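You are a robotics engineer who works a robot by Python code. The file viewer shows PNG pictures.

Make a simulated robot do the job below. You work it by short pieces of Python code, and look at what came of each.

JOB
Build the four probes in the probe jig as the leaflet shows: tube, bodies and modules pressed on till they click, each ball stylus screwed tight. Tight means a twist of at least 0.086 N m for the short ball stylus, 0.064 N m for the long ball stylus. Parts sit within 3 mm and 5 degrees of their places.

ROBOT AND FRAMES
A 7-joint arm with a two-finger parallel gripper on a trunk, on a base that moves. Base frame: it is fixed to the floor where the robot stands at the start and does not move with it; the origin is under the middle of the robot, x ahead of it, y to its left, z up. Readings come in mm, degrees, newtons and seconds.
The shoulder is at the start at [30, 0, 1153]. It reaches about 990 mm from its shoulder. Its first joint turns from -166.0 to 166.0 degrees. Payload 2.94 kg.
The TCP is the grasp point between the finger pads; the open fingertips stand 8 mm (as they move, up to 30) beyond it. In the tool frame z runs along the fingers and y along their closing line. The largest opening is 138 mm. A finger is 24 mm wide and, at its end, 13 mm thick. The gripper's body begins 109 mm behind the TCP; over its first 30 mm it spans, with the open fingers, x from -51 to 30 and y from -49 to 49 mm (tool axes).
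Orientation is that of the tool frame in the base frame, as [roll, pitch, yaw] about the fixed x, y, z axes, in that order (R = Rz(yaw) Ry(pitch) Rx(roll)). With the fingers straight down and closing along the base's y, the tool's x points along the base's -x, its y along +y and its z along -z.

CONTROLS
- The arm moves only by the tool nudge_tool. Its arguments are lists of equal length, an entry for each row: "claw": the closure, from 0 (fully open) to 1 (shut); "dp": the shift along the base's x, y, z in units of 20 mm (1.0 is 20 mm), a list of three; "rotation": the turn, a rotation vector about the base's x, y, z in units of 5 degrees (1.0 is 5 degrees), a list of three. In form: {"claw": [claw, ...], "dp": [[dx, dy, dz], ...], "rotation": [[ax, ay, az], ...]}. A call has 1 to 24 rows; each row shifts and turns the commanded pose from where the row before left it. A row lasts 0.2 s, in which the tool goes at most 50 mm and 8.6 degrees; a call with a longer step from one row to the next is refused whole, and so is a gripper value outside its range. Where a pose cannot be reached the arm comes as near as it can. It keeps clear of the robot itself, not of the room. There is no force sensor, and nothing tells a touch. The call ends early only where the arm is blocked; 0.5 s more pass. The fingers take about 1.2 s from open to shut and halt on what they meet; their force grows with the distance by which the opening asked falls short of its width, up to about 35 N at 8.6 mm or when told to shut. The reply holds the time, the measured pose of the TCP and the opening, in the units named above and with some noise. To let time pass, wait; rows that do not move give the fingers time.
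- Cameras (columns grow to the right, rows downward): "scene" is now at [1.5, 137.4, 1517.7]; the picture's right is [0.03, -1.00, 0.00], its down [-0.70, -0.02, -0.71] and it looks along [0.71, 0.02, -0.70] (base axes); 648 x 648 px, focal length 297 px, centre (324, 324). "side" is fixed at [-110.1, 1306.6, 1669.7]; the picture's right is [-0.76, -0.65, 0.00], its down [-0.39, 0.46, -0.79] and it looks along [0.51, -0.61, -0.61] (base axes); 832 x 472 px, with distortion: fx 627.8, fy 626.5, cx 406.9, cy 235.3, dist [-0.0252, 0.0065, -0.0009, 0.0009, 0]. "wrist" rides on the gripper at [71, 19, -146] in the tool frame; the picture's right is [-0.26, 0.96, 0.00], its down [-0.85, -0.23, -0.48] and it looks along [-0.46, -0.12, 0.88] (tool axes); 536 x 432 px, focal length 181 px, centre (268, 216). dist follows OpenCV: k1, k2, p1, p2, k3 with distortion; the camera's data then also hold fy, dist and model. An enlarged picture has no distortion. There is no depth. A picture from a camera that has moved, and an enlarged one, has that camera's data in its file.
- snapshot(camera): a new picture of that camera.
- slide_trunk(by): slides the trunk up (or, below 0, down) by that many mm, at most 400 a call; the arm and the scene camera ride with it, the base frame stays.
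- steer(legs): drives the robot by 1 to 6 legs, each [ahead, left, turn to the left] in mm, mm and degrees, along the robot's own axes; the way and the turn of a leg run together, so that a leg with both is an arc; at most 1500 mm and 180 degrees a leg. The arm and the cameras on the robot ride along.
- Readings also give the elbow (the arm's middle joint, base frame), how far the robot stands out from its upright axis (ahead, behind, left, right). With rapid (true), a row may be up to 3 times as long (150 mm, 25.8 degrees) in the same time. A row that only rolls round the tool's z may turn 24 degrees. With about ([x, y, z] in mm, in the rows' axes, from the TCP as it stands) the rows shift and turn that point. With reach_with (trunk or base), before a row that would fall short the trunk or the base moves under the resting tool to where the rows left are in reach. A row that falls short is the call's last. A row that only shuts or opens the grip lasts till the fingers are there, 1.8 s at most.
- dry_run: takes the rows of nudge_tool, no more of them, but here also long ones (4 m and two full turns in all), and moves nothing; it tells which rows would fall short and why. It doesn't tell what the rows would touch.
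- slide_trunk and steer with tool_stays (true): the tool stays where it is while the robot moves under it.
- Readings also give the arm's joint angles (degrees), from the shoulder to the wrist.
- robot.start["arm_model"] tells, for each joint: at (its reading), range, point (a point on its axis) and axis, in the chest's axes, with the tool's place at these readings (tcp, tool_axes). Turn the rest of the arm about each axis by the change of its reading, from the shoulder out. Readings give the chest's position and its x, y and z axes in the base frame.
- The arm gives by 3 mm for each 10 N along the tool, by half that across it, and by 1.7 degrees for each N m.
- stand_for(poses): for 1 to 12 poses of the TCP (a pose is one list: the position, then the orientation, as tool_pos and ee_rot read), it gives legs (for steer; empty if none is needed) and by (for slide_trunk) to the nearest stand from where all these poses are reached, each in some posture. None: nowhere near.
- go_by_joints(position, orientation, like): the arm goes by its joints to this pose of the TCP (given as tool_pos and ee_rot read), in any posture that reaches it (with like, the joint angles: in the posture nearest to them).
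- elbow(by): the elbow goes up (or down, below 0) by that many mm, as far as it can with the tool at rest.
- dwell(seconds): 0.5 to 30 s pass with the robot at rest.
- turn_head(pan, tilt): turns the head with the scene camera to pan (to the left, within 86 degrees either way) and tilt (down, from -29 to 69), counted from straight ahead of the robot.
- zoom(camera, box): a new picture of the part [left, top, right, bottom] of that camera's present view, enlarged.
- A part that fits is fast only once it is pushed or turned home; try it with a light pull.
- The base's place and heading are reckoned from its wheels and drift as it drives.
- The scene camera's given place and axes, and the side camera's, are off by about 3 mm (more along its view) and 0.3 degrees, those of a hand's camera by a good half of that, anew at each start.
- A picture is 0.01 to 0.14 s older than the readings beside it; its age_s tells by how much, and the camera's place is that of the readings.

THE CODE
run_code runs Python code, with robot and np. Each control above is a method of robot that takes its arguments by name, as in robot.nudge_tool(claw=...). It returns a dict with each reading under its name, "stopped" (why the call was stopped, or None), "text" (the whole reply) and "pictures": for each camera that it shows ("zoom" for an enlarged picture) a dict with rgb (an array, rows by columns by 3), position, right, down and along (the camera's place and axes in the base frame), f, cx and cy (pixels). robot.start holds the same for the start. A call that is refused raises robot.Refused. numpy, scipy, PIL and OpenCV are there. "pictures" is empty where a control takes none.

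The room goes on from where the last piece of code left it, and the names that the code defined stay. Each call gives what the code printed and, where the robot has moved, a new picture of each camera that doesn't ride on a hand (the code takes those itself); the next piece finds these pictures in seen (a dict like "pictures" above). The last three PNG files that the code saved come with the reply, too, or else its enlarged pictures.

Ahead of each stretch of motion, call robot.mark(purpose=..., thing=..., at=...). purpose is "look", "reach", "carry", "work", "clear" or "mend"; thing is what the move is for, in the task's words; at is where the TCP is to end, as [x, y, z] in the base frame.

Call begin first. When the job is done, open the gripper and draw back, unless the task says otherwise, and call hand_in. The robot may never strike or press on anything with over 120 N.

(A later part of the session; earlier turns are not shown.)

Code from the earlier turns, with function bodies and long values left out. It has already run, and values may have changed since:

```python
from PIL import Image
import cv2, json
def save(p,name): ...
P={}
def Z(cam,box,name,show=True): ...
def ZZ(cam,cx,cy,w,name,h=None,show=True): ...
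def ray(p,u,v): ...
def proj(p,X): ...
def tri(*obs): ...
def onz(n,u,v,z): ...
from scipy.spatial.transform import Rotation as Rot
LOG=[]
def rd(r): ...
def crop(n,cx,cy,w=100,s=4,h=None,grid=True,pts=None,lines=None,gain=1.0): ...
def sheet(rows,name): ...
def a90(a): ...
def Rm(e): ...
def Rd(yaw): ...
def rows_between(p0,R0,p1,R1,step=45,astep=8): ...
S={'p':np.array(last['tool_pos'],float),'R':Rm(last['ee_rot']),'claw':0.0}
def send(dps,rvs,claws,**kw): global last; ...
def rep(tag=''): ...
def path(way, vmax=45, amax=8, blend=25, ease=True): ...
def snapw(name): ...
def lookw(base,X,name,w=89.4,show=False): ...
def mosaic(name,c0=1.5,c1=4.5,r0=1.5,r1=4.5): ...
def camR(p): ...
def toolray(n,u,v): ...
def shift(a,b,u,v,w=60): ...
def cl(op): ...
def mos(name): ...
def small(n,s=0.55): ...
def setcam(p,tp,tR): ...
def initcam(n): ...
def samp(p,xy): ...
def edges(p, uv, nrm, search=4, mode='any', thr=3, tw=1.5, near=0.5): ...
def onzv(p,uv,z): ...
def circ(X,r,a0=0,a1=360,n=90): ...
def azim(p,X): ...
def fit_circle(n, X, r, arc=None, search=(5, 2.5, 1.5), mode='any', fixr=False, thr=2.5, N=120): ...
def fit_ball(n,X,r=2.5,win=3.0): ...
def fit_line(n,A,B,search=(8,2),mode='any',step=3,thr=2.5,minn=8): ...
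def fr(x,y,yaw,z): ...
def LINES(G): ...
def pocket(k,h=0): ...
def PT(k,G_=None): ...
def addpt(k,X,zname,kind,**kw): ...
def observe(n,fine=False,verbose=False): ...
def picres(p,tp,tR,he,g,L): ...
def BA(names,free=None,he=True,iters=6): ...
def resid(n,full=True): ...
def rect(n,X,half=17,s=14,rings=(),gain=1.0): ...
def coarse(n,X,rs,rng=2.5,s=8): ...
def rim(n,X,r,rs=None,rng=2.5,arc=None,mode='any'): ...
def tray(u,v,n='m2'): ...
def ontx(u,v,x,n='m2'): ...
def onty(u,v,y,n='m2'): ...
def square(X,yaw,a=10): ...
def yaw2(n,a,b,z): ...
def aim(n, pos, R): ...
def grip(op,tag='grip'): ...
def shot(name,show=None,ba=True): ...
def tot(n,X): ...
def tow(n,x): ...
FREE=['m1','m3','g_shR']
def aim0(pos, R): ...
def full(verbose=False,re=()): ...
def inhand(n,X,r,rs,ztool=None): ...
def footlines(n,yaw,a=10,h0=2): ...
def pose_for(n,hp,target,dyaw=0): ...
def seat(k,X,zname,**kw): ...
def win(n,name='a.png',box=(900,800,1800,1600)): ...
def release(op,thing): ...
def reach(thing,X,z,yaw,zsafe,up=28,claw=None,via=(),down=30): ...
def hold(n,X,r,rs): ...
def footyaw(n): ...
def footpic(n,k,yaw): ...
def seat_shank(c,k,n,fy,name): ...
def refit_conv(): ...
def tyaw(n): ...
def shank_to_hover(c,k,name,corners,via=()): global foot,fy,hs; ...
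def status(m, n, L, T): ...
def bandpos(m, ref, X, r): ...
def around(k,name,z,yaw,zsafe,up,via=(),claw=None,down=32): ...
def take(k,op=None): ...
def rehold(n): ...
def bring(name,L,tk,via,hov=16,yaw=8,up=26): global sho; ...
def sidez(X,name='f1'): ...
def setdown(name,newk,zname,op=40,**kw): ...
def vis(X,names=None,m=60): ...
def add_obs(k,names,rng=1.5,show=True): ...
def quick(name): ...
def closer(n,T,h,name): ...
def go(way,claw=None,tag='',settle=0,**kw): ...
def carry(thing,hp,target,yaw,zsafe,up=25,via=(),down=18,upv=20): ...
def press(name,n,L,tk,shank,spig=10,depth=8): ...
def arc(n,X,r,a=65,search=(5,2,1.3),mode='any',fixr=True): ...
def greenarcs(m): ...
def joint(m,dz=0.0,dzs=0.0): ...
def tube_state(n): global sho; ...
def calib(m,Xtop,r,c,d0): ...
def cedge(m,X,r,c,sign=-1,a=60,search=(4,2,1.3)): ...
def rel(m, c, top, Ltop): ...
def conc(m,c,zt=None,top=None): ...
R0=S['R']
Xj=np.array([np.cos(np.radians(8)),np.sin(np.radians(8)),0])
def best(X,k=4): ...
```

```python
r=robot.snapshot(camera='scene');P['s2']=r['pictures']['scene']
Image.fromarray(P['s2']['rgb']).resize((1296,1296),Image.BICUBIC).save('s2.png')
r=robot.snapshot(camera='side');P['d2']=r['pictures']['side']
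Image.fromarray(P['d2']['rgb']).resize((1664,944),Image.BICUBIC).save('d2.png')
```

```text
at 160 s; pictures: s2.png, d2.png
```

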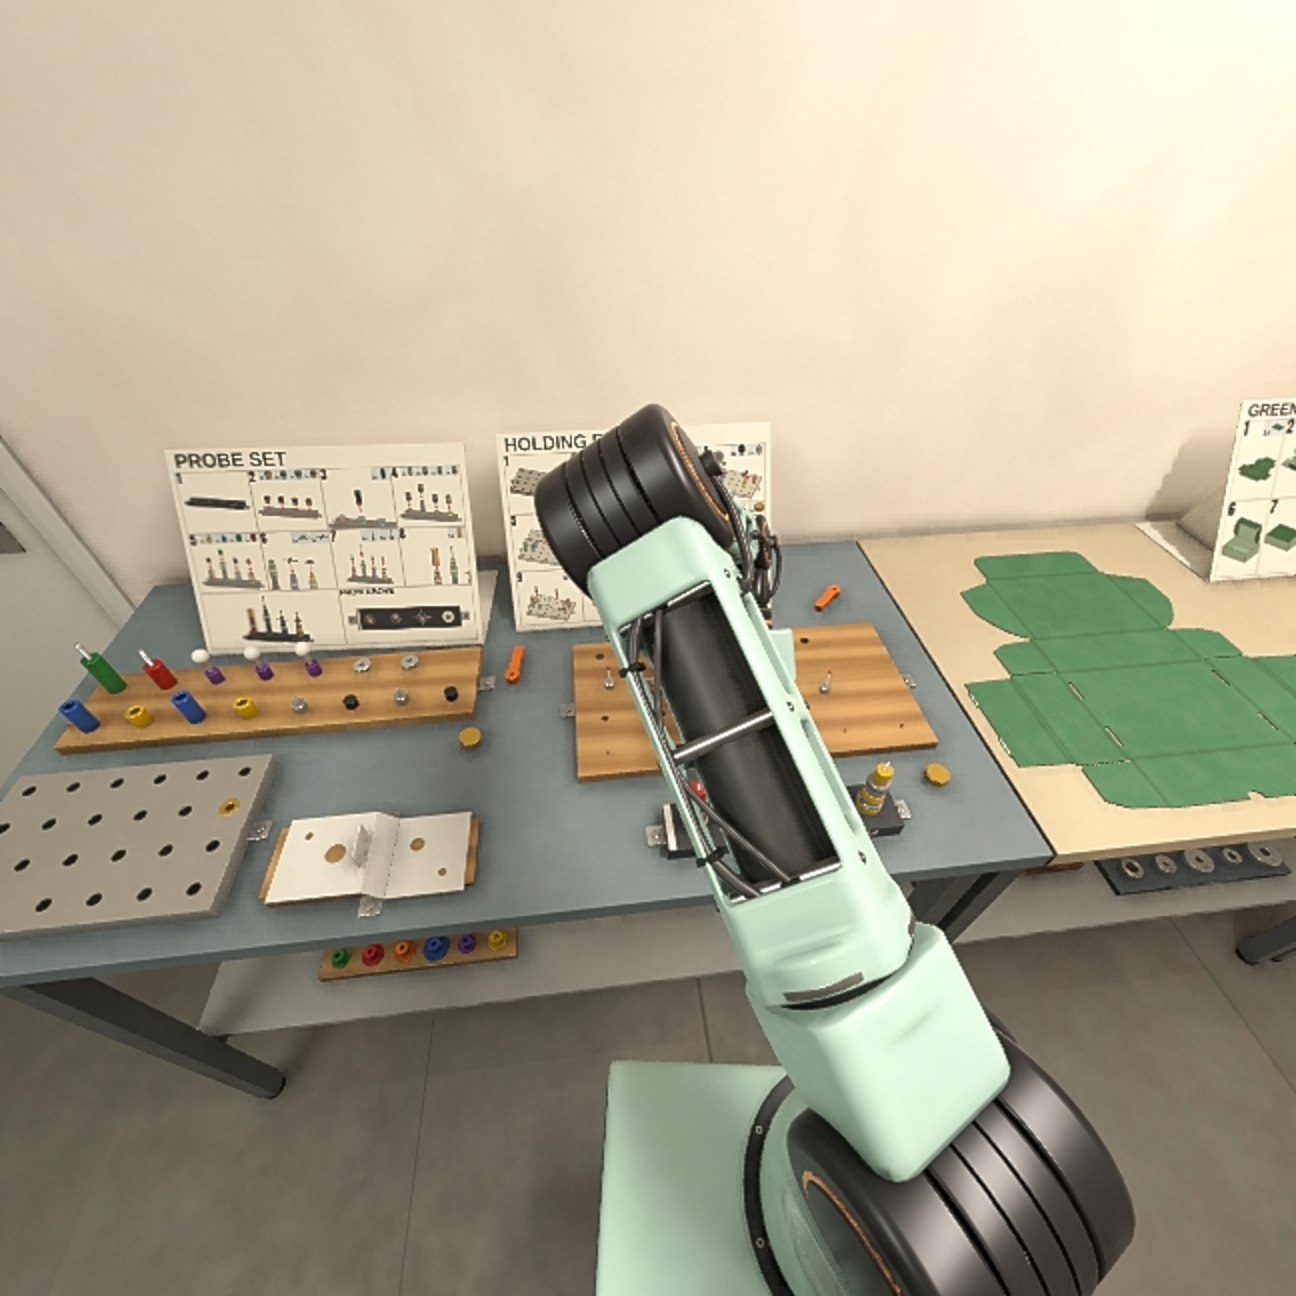

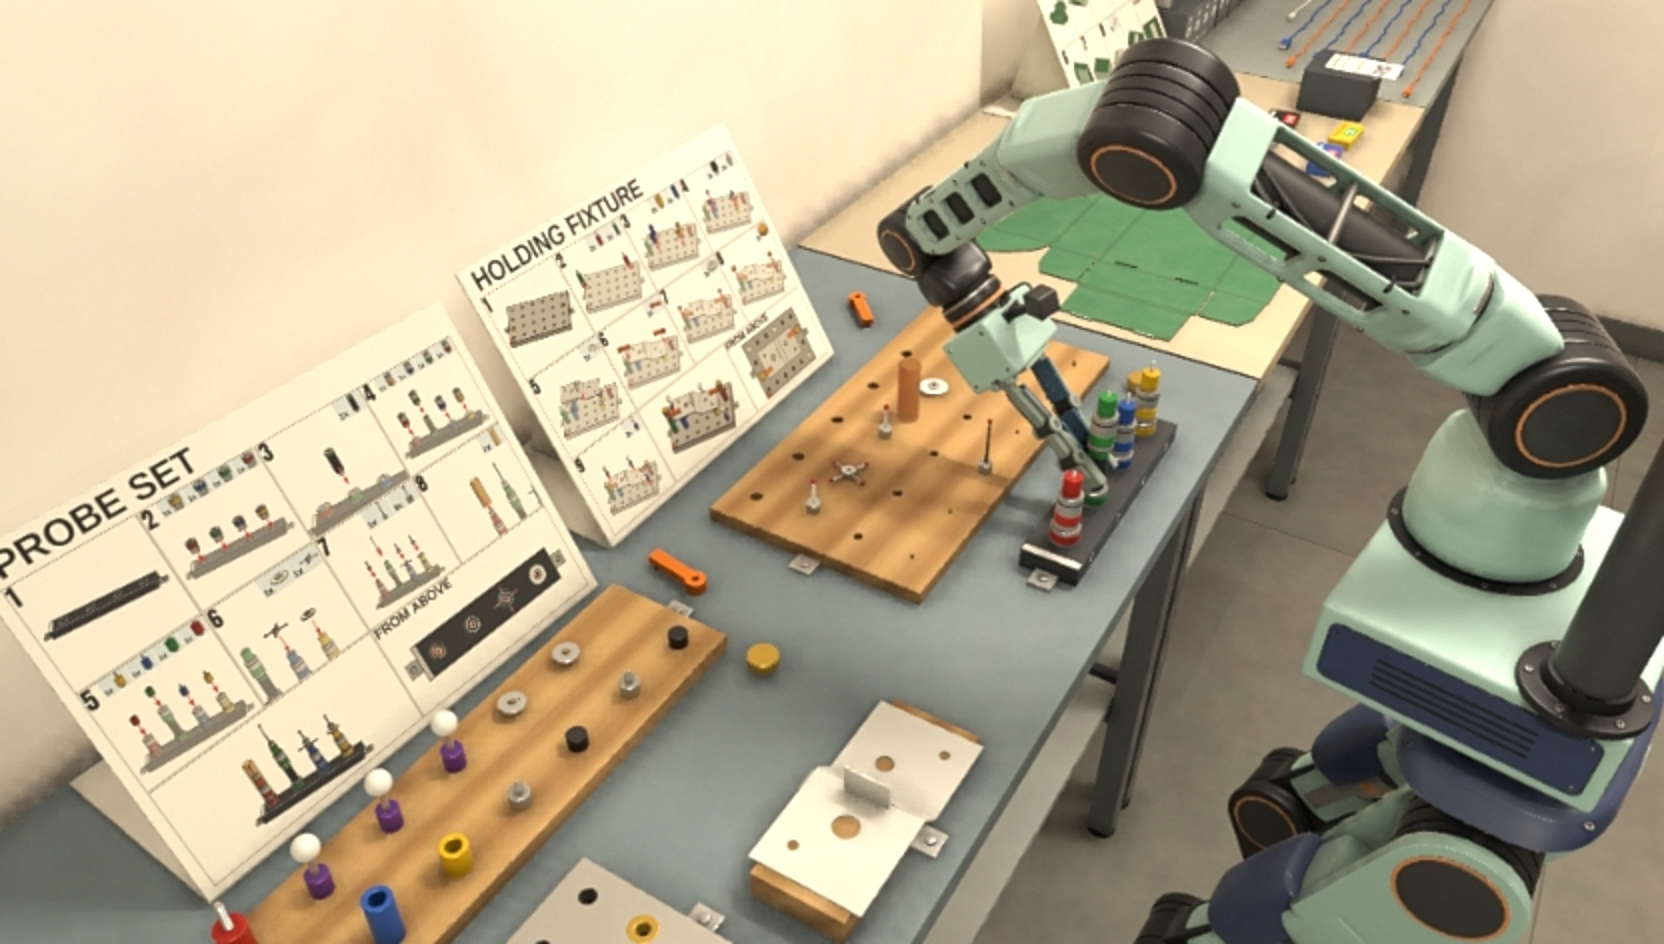

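```python
a=ZZ('side',150,325,139,'L6',show=False);b=ZZ('side',205,285,139,'L7',show=False);c=ZZ('side',255,250,139,'L8',show=False);d=ZZ('side',155,385,139,'LF',show=False);e=ZZ('side',245,310,139,'LA',show=False)
sheet([[P['L6']['rgb'],P['L7']['rgb']],[P['L8']['rgb'],P['LF']['rgb']],[P['LA']['rgb']]],'l1.png')
ZZ('scene',150,295,108,'L6s',show=False);ZZ('scene',205,295,108,'LAs',show=False)
sheet([[P['L6s']['rgb'],P['LAs']['rgb']]],'l2.png')
```

```text
at 160 s; pictures: l1.png, l2.png
```

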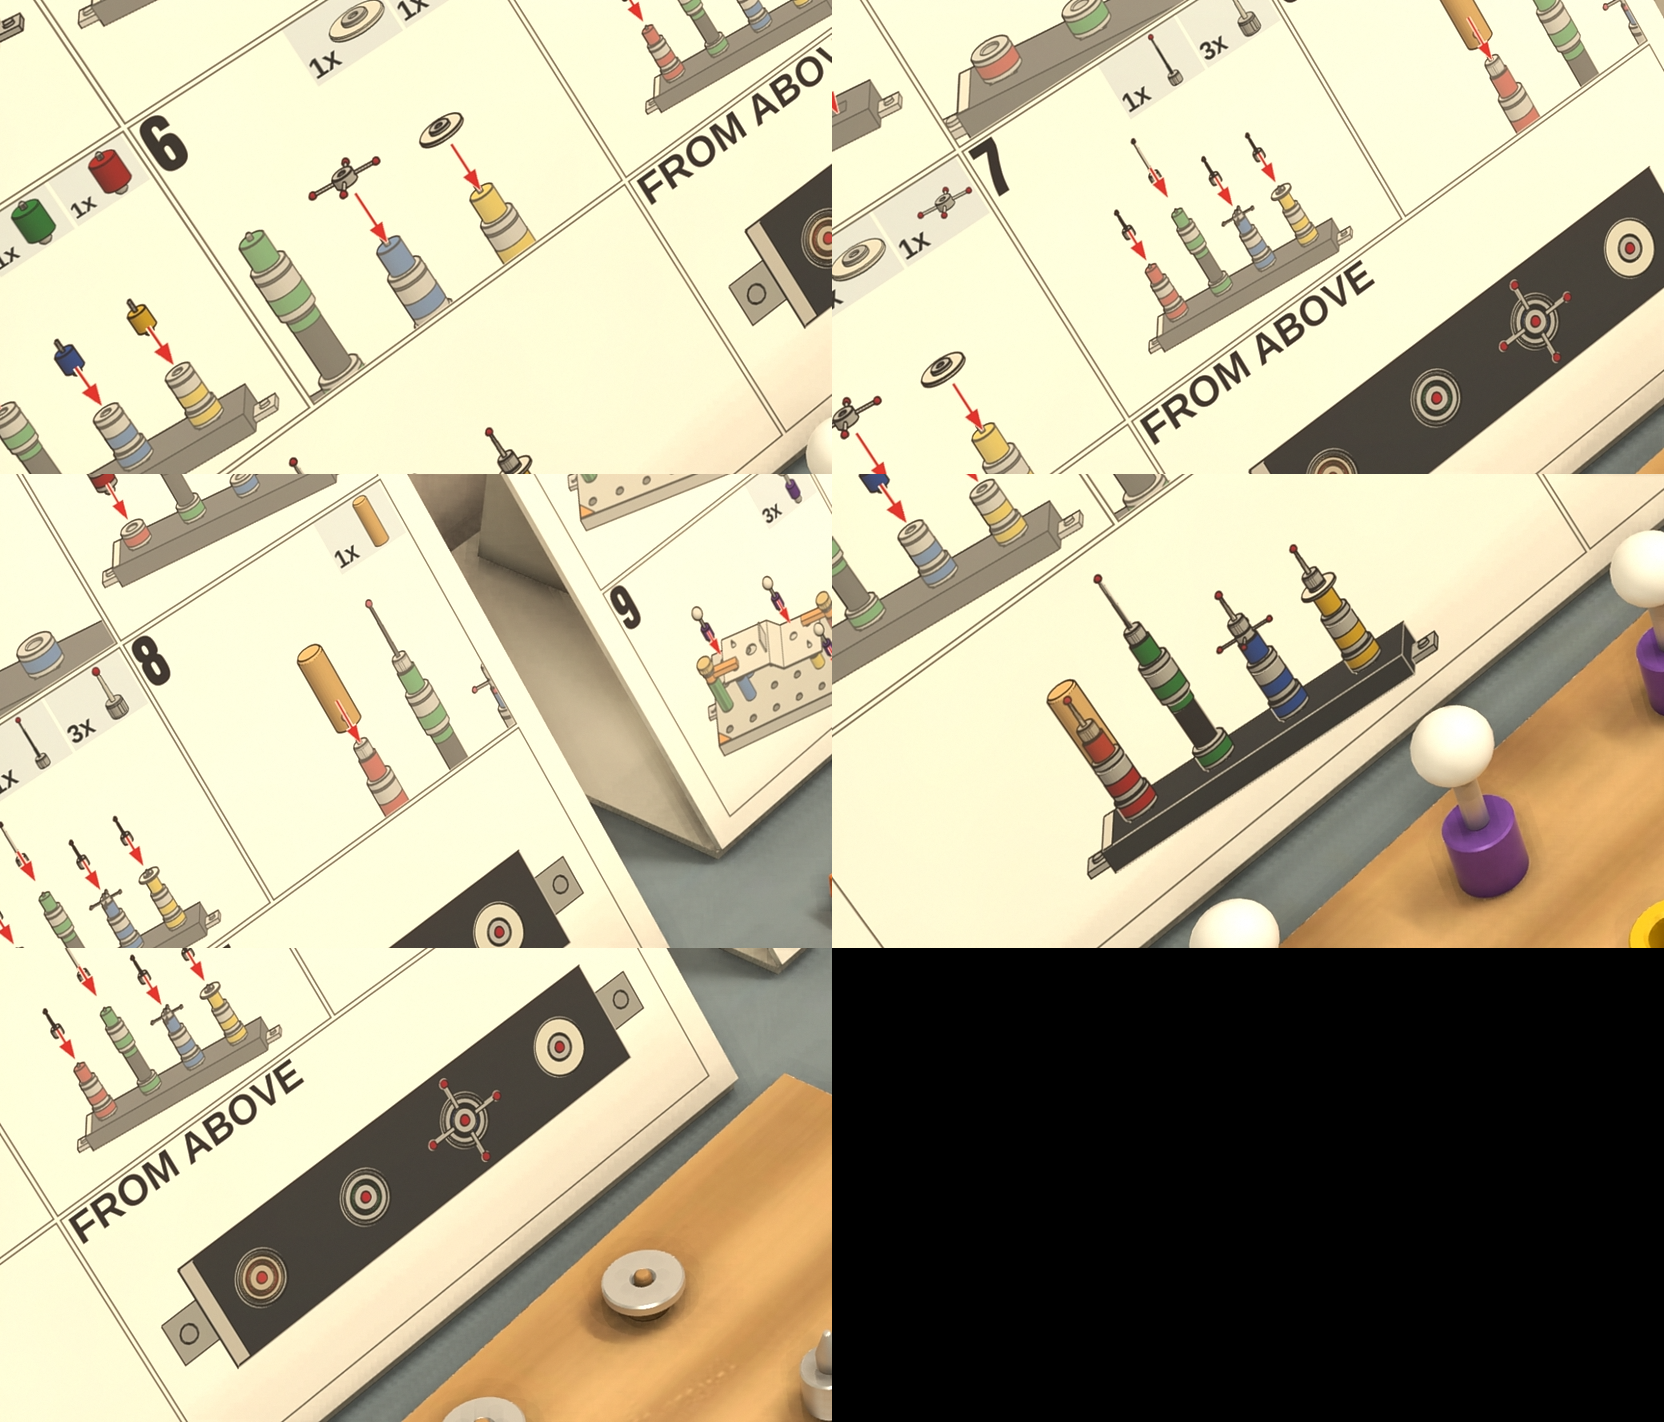

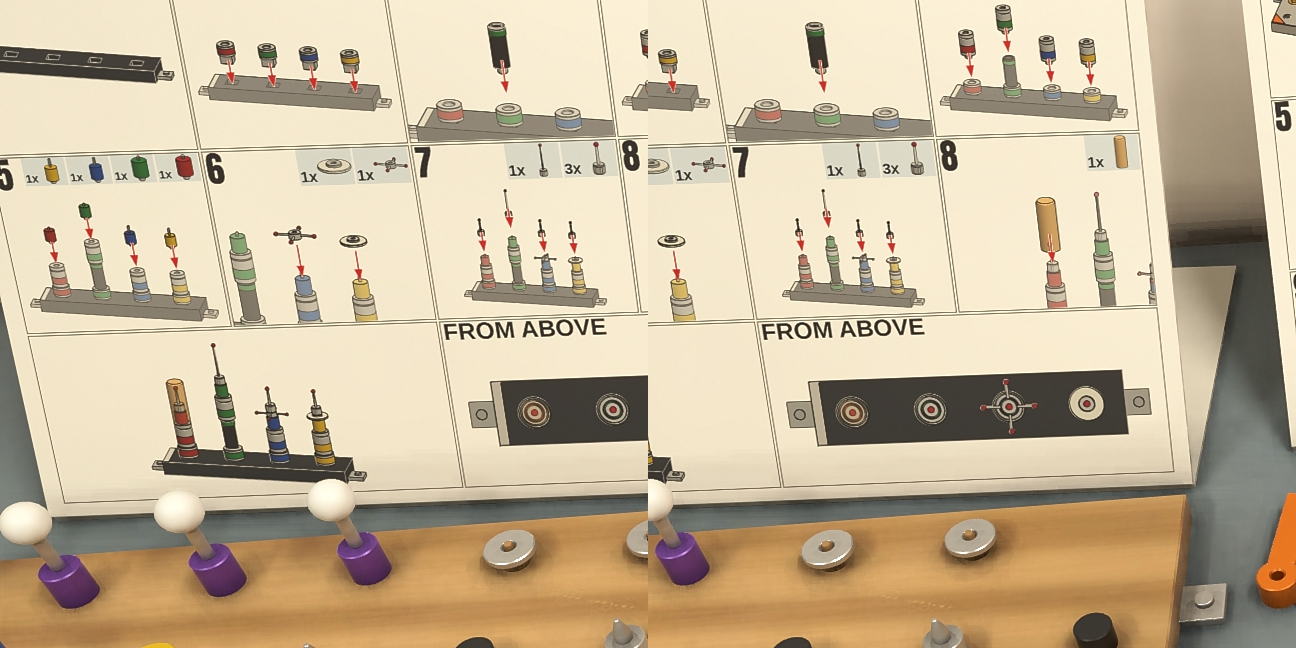

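```python
robot.mark(purpose='clear',thing='green tube',at=(S['p']+[0,0,4.1]+1.35*Xj).round(1).tolist())
go([(S['p']+[0,0,3.8]+1.25*Xj,R0,3.8)],tag='unload')
grip(39,'release')
shot('t5');print(P['t5']['tp'],P['t5']['cp']-P['t5']['tp'])
o=rim('t5',np.array([311.3,379.2,1008.7]),9,[9]);print(o['X'],o['r'],o['frac'])
sidez(np.array([311.3,379.2,950]),'f1')
Image.fromarray(small('t5',0.5)).save('a.png');sheet([[P['sp']['rgb']],[P['f1']['rgb']]],'b.png')
for n in ['g_moR','g_boR','g_shR','g_tube']: print(n,P[n]['tp'])
```

```text
unload t 160.5 pos [324.2, 380.8, 932.9] rot [179.6, -45.0, -171.8] open 20.0 | meas-cmd [ 1.18 -0.24 -0.4 ] [0.44 0.02 0.15] | q [-32.9, 56.2, -41.0, 91.6, 22.1, 89.7, -25.6] chest [-56.9, 358.7, 1153.9]
release t 161.3 pos [324.2, 380.8, 932.9] rot [179.7, -45.1, -171.8] open 39.7 | meas-cmd [ 1.18 -0.24 -0.4 ] [0.36 0.11 0.22] | q [-32.9, 56.3, -41.0, 91.6, 22.1, 89.7, -25.6] chest [-56.8, 358.7, 1154.1]
t5 nobs 11 tp [323.7  380.76 933.83] -cmd [ 0.69 -0.28  0.54] [0.37 0.12 0.15] -read [-0.5  -0.04  0.93] sd [0.04 0.05 0.05] | 
[323.7  380.76 933.83] [-0.69  0.28 -0.54]
[ 311.43  379.12 1008.7 ] 9.040560696734962 0.957983193277311
g_moR [495.57 328.69 907.23]
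g_boR [592.08 504.49 918.1 ]
g_shR [483.31 181.64 920.77]
g_tube [626.15 267.04 927.5 ]
at 161 s; pictures: scene, side, f1.png, a.png, b.png
```

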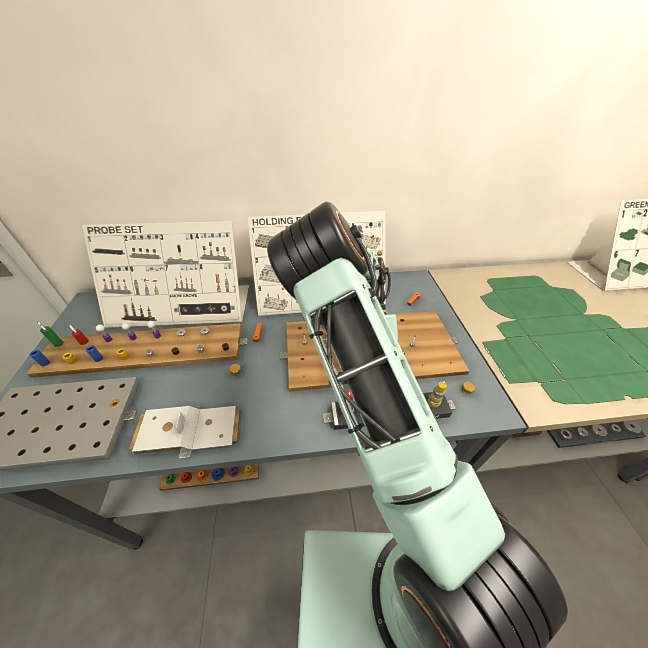

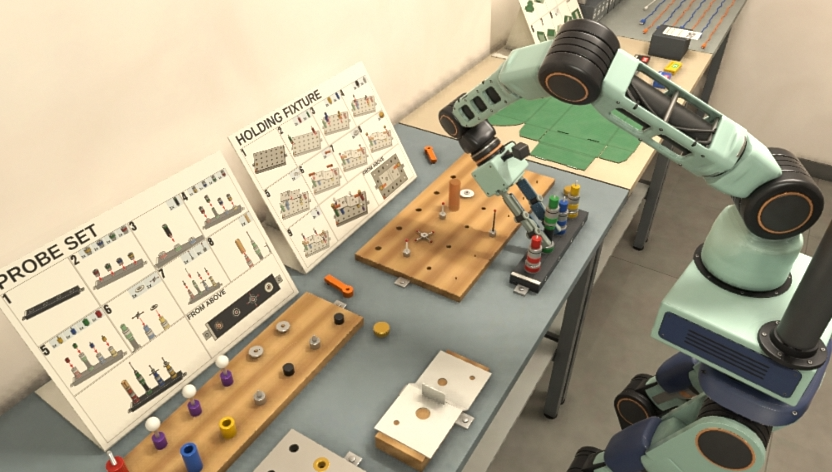

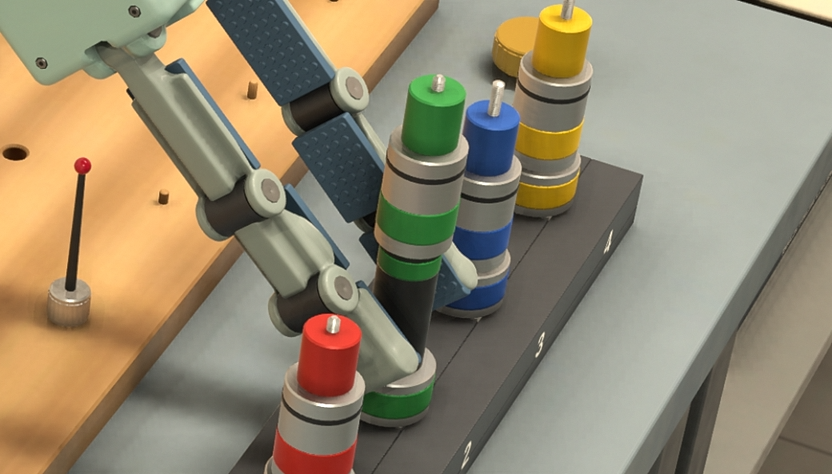

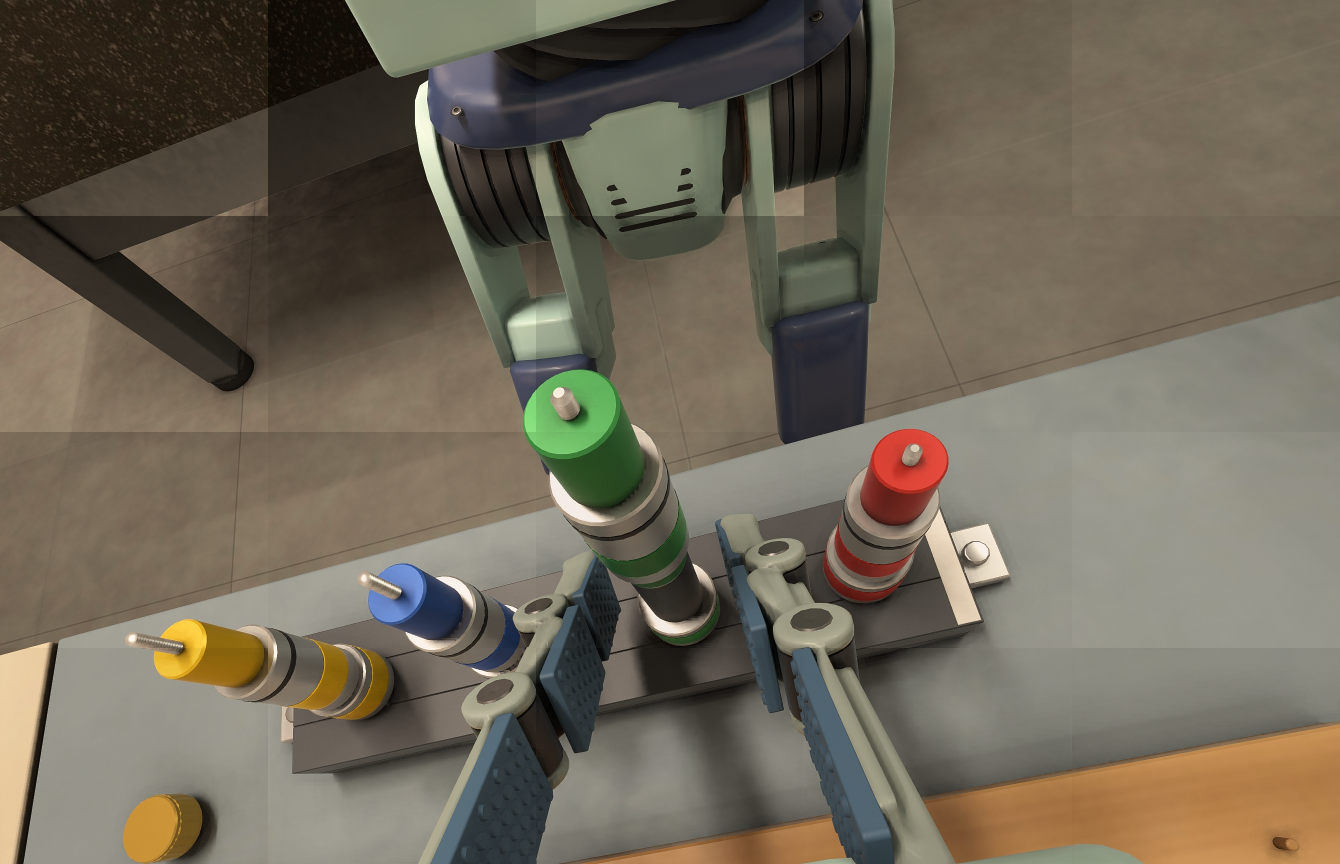

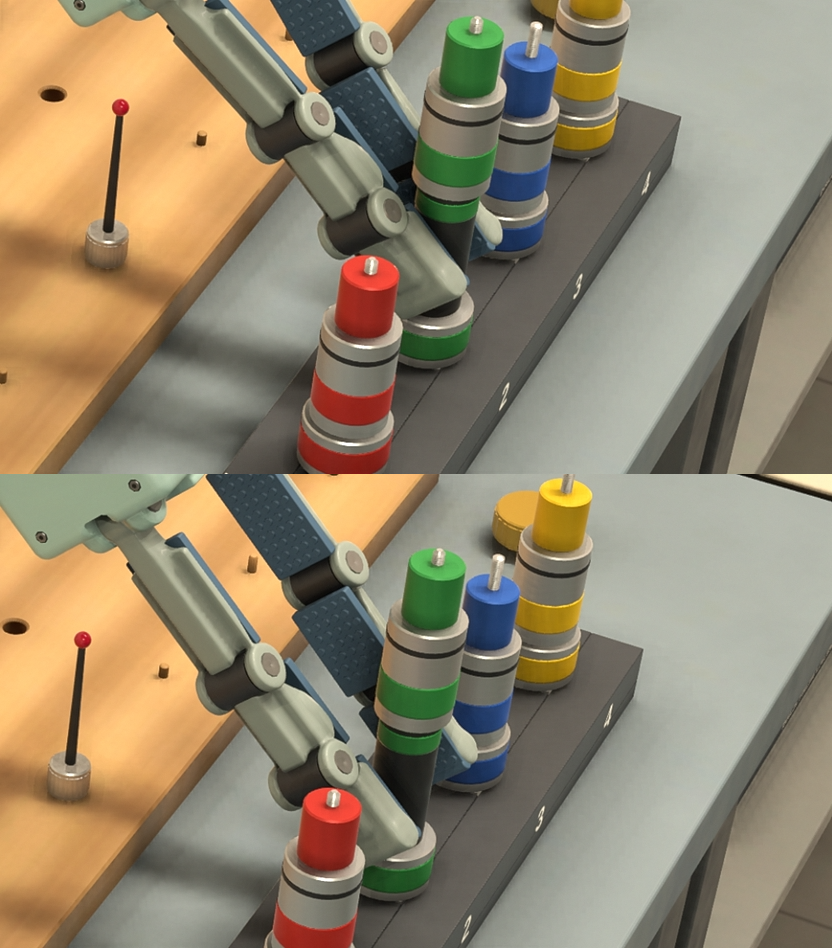

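```python
seat('j_moG',[311.43,379.12,1008.7],'z_jmoG',r=9.0,rs=[9.0]);add_obs('j_moG',['t5'])
def padlines(n,op,zt,w=11):
    L=[]
    for s in(-1,1):
        L.append(proj(P[n],np.array([tow(n,q) for q in [[w,s*op/2,zt-36],[w,s*op/2,zt],[-w,s*op/2,zt],[-w,s*op/2,zt-36]]])))
    return L
rows=[]
for n,op,zt in [('t5',39.7,26.4),('o_moB',None,None),('g_moB',None,None),('g_boY',None,None)]:
    print(n,P[n].keys() if n=='t5' else '')
    break
n='t5';L=padlines(n,39.7,26.4)
sheet([[crop(n,*L[0][1:3].mean(0),200,4,lines=L),crop(n,*L[1][1:3].mean(0),200,4,lines=L)],[crop(n,*L[0][1:3].mean(0),200,4),crop(n,*L[1][1:3].mean(0),200,4)]],'a.png')
print([ (round(l['t'],1) if 't' in l else None) for l in LOG[-3:]],LOG[-1].keys())
```

```text
j_moG t5 [311.43 379.12] 9.04 0.96
t5 dict_keys(['position', 'right', 'down', 'along', 'f', 'cx', 'cy', 'age_s', 'rgb', 'rd', 'cp', 'cR', 'orig', 'tp', 'tR', 'on', 'filled', 'ob', 'sd'])
[159.9, 160.5, 161.3] dict_keys(['cp', 'cR', 'stopped', 't', 'tool_pos', 'ee_rot', 'opening', 'joint angles', 'elbow', "joints allow a turn about the tool's z of", 'trunk travel left (down, up)', 'robot x, y, heading', 'stands out', 'chest position', 'chest axes', 'head pan, tilt'])
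at 161 s; pictures: a.png
```

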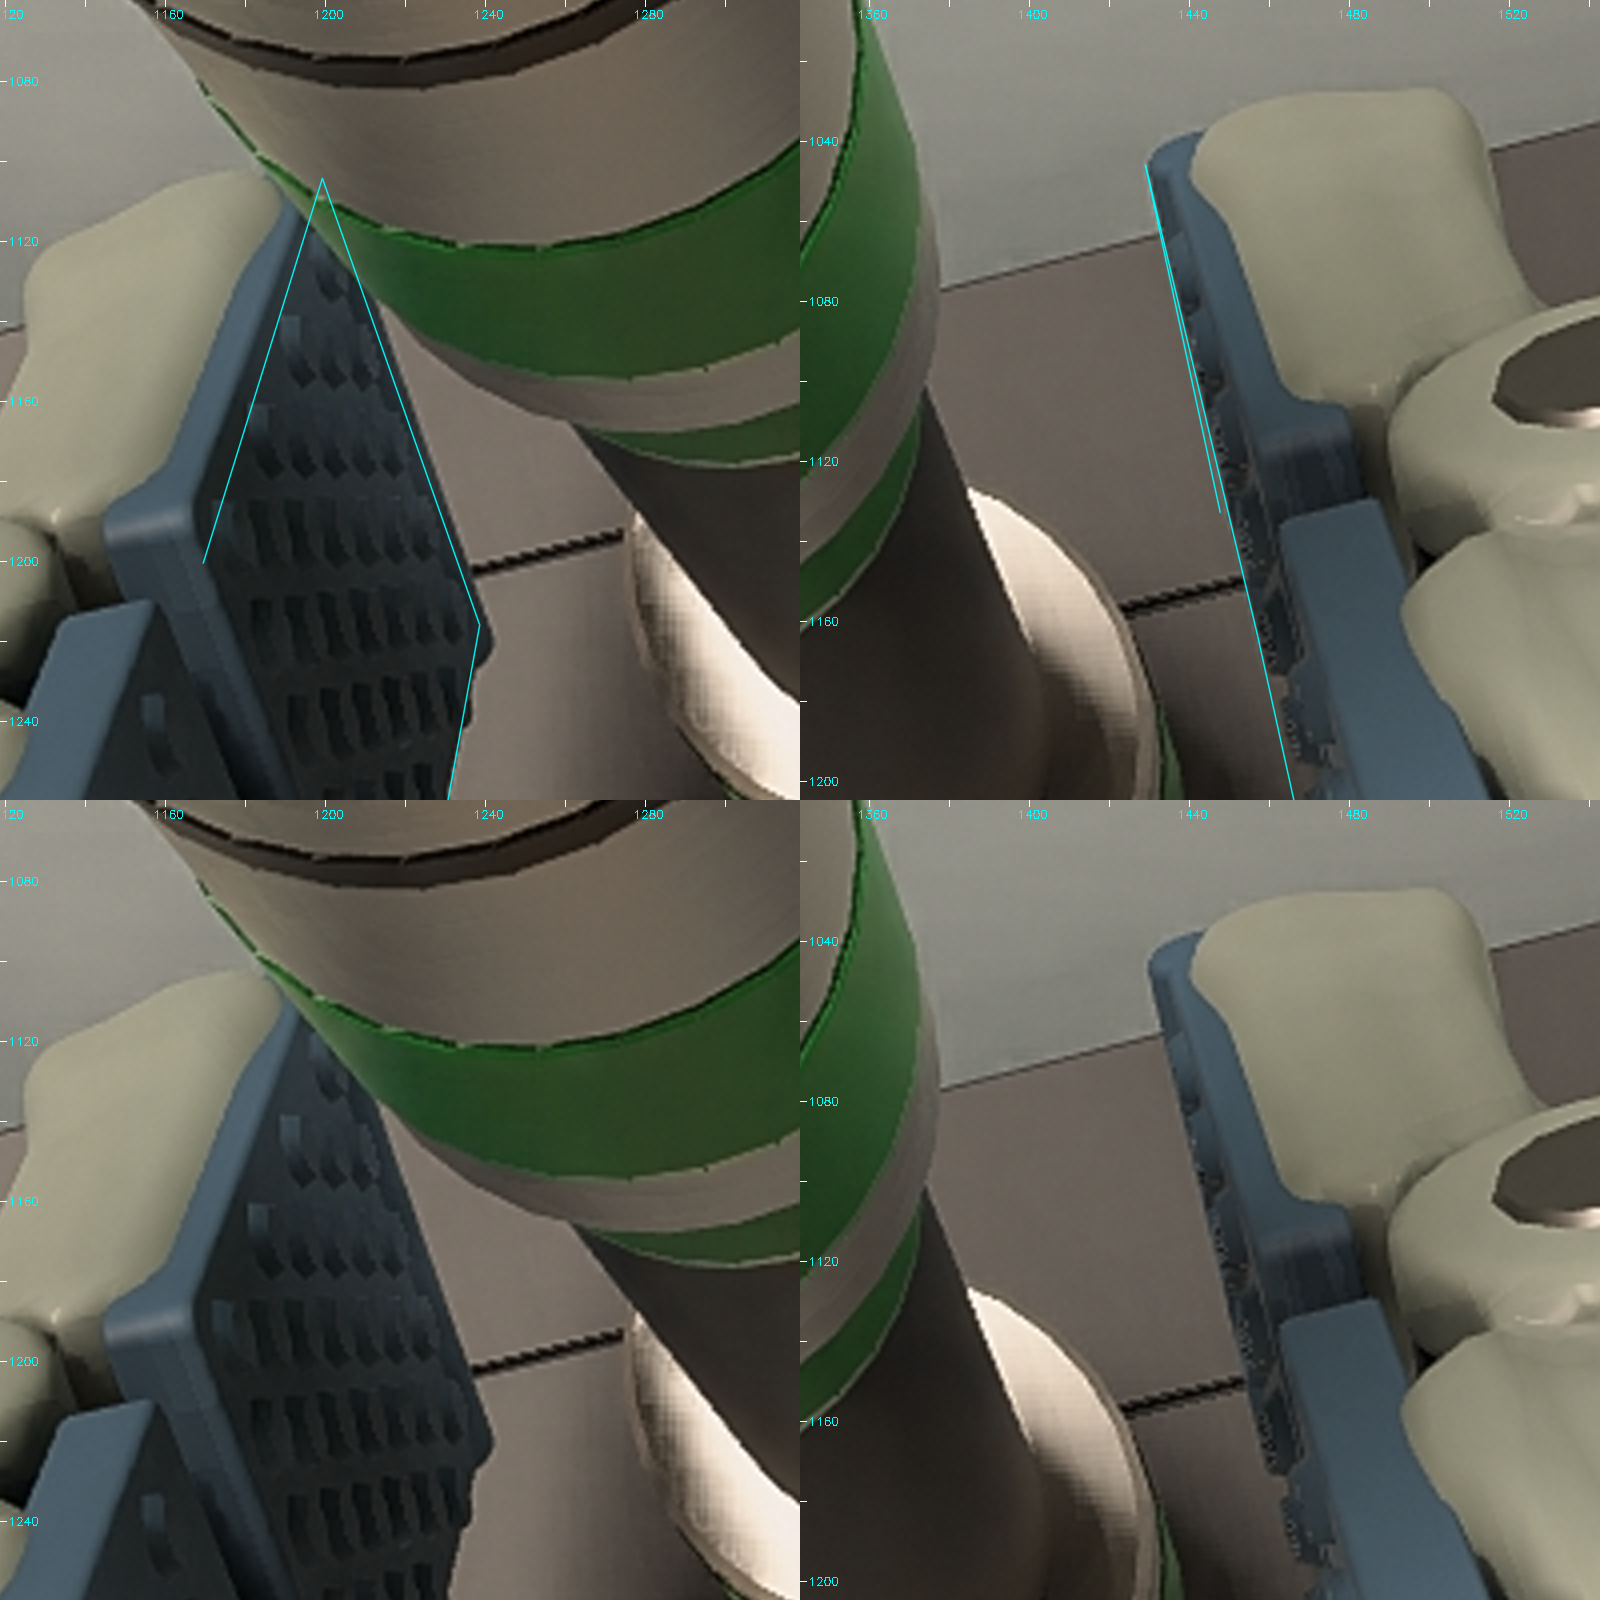

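```python
def circ3(X,r,N=48,a0=0,a1=360): 
    a=np.radians(np.linspace(a0,a1,N+1));return np.array(X)+np.c_[r*np.cos(a),r*np.sin(a),0*a]
def sideoff(n,X,r=3.0,rad=16):
    # pixel offset of the side picture, from a red ball
    u,v=proj(P[n],X);im=P[n]['rgb'].astype(float);x0,y0=int(u)-rad-8,int(v)-rad-8;w=im[y0:y0+2*rad+16,x0:x0+2*rad+16]
    m=((w[...,0]-w[...,1]>70)&(w[...,1]<110)).astype(np.uint8);m=cv2.morphologyEx(m,cv2.MORPH_CLOSE,np.ones((5,5),np.uint8))
    ys,xs=np.nonzero(m);return np.array([xs.mean()+x0-u,ys.mean()+y0-v])
off=sideoff('f1',PT('stL'));print(off)
def boxl(n,cam,op,zt,off):
    L=[]
    for s in(-1,1):
        for y in (op/2,op/2+13):
            L.append(proj(P[cam],np.array([tow(n,q) for q in [[12,s*y,zt-25],[12,s*y,zt],[-12,s*y,zt],[-12,s*y,zt-25]]]))+off)
    return L
L=boxl('t5','f1',39.7,27,off)+[proj(P['f1'],circ3(PT(k),9))+off for k in['j_moG','j_moR','j_moB']]
sheet([[crop('f1',410,300,200,4,h=200,lines=L),crop('f1',410,300,200,4,h=200)],[crop('f1',450,110,200,4,h=120,lines=L)]],'a.png')
```

```text
[-2.33  6.27]
at 161 s; pictures: a.png
```

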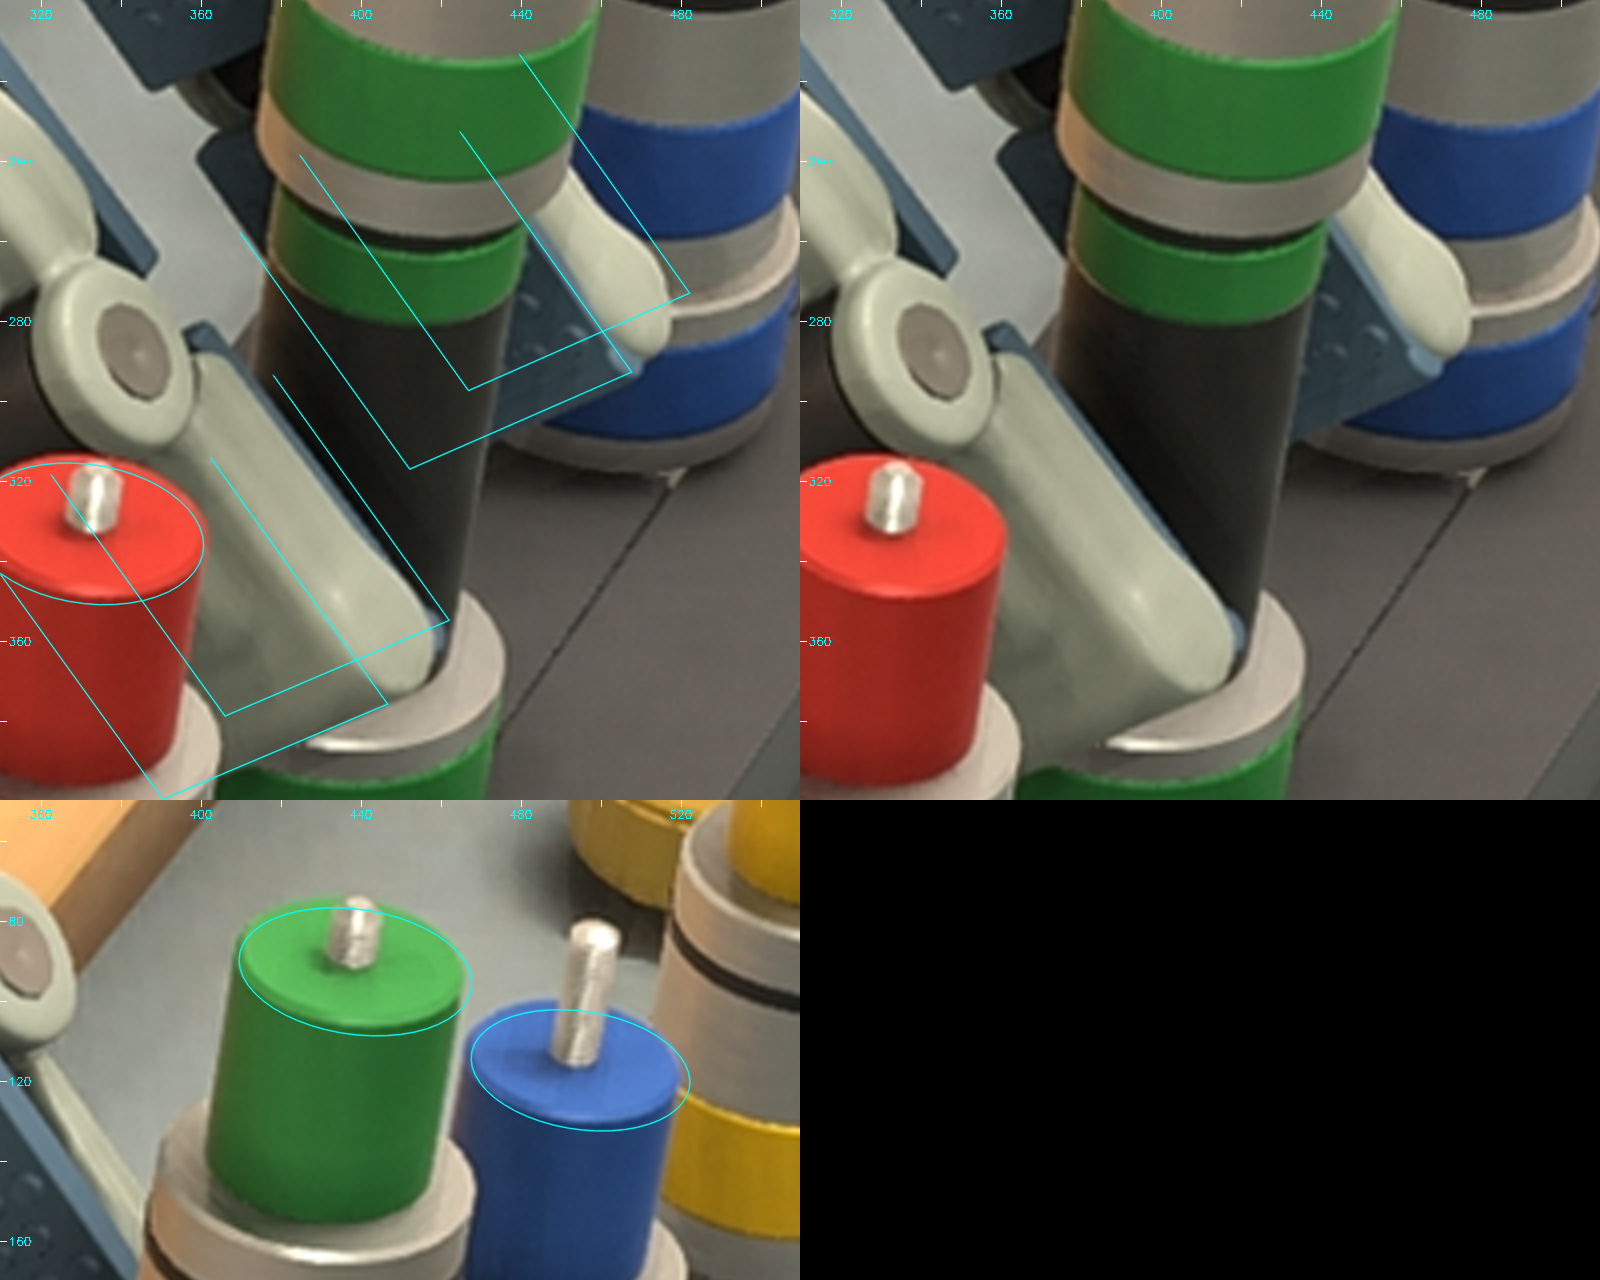

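```python
SB=['sb1','sb2','sb3','sb4'];c=np.mean([PT(k) for k in SB],0)
seat('star',[c[0],c[1],884.24],'z_star',r=2.9,rs=[2.9,6.8]);add_obs('star',['o_boR','o_boY','o_moB','o_moY','o_moG','m1','m3']);full();print(PT('star'),c)
def staryaw(B):
    B=np.array(B);d=B[:,:2]-B[:,:2].mean(0);return np.degrees(np.angle(np.sum((d[:,0]+1j*d[:,1])**4)))/4
ys=staryaw([PT(k) for k in SB]);print('star yaw',ys)
X=PT('star');a=aim0([X[0],X[1],906.6],Rd(ys+45))
zt=S['R'].apply([0,0,1.]);R1=S['R'];Rf=lambda f:Rot.from_rotvec(f*(a[1]*R1.inv()).as_rotvec())*R1
w1=[(S['p']-zt*52,None,24)]
w2=[(np.array([410,410,1000.]),Rf(0.3),40),(np.array([480,462,990.]),Rf(0.75),40),(a[0]+[-6,-4,42],a[1],36),(a[0]+[0,0,22],a[1],22),(a[0]+[0,0,3],a[1],10),(a[0],a[1],2)]
dps,rvs=path(w1+w2);print(len(dps))
d=robot.dry_run(claw=[S['claw']]*len(dps),dp=(np.array(dps)/20).tolist(),rotation=(np.array(rvs)/5).tolist());print(d['text'])
robot.mark(purpose='reach',thing='star',at=[round(X[0],1),round(X[1],1),906.6])
send(dps,rvs,[S['claw']]*len(dps));rep('reach')
n='o_star';shot(n);FREE.append(n);full(re=[n]);resid(n)
print('star in tool',tot(n,PT('star')),[tot(n,PT(k)).round(2) for k in SB])
Image.fromarray(small(n,0.5)).save('a.png');sidez(PT('star')+[0,0,15],'f1')
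```

```text
star o_boR [529.36 496.78] 2.88 1.0
star o_boY [529.38 496.74] 2.89 0.96
star o_moB [529.43 496.77] 2.84 1.0
star o_moG [529.43 496.78] 2.83 0.91
[528.8  496.73 883.79] [529.35 496.75 880.24]
star yaw -12.938016270222812
15
every row is in reach
reach t 164.6 pos [529.8, 497.6, 906.9] rot [-179.8, 0.0, -148.0] open 39.7 | meas-cmd [ 1.35  0.58 -0.9 ] [-0.1  -0.01  0.13] | q [-35.8, 51.0, -34.0, 83.9, 31.8, 54.9, -38.9] chest [-56.4, 359.7, 1151.7]
o_star nobs 11 tp [529.83 496.94 907.28] -cmd [ 1.37 -0.08 -0.51] [-0.03  0.07  0.11] -read [ 0.03 -0.66  0.38] sd [0.03 0.03 0.05] | 
o_star nobs 11 tp [529.82 496.96 907.28] -cmd [ 1.36 -0.06 -0.52] [-0.03  0.07  0.11] -read [ 0.02 -0.64  0.38] sd [0.1  0.13 0.09] | bF(0.1,-0.1) bB(-0.6,-0.2) bLf(1.1,-0.4) stB(-0.0,-0.1) stC(-0.2,-0.0) sb1(-0.5,0.4) sb2(0.1,-0.0) sb3(0.2,-0.0) sb4(0.2,-0.3) disc(0.1,0.2) star(-0.1,0.0)
star in tool [ 1.    0.41 23.53] [array([-15.29, -15.84,  27.57]), array([ 17.27, -15.87,  27.59]), array([17.33, 16.68, 27.54]), array([-15.22,  16.72,  27.52])]
at 165 s; pictures: scene, side, a.png, f1.png
```

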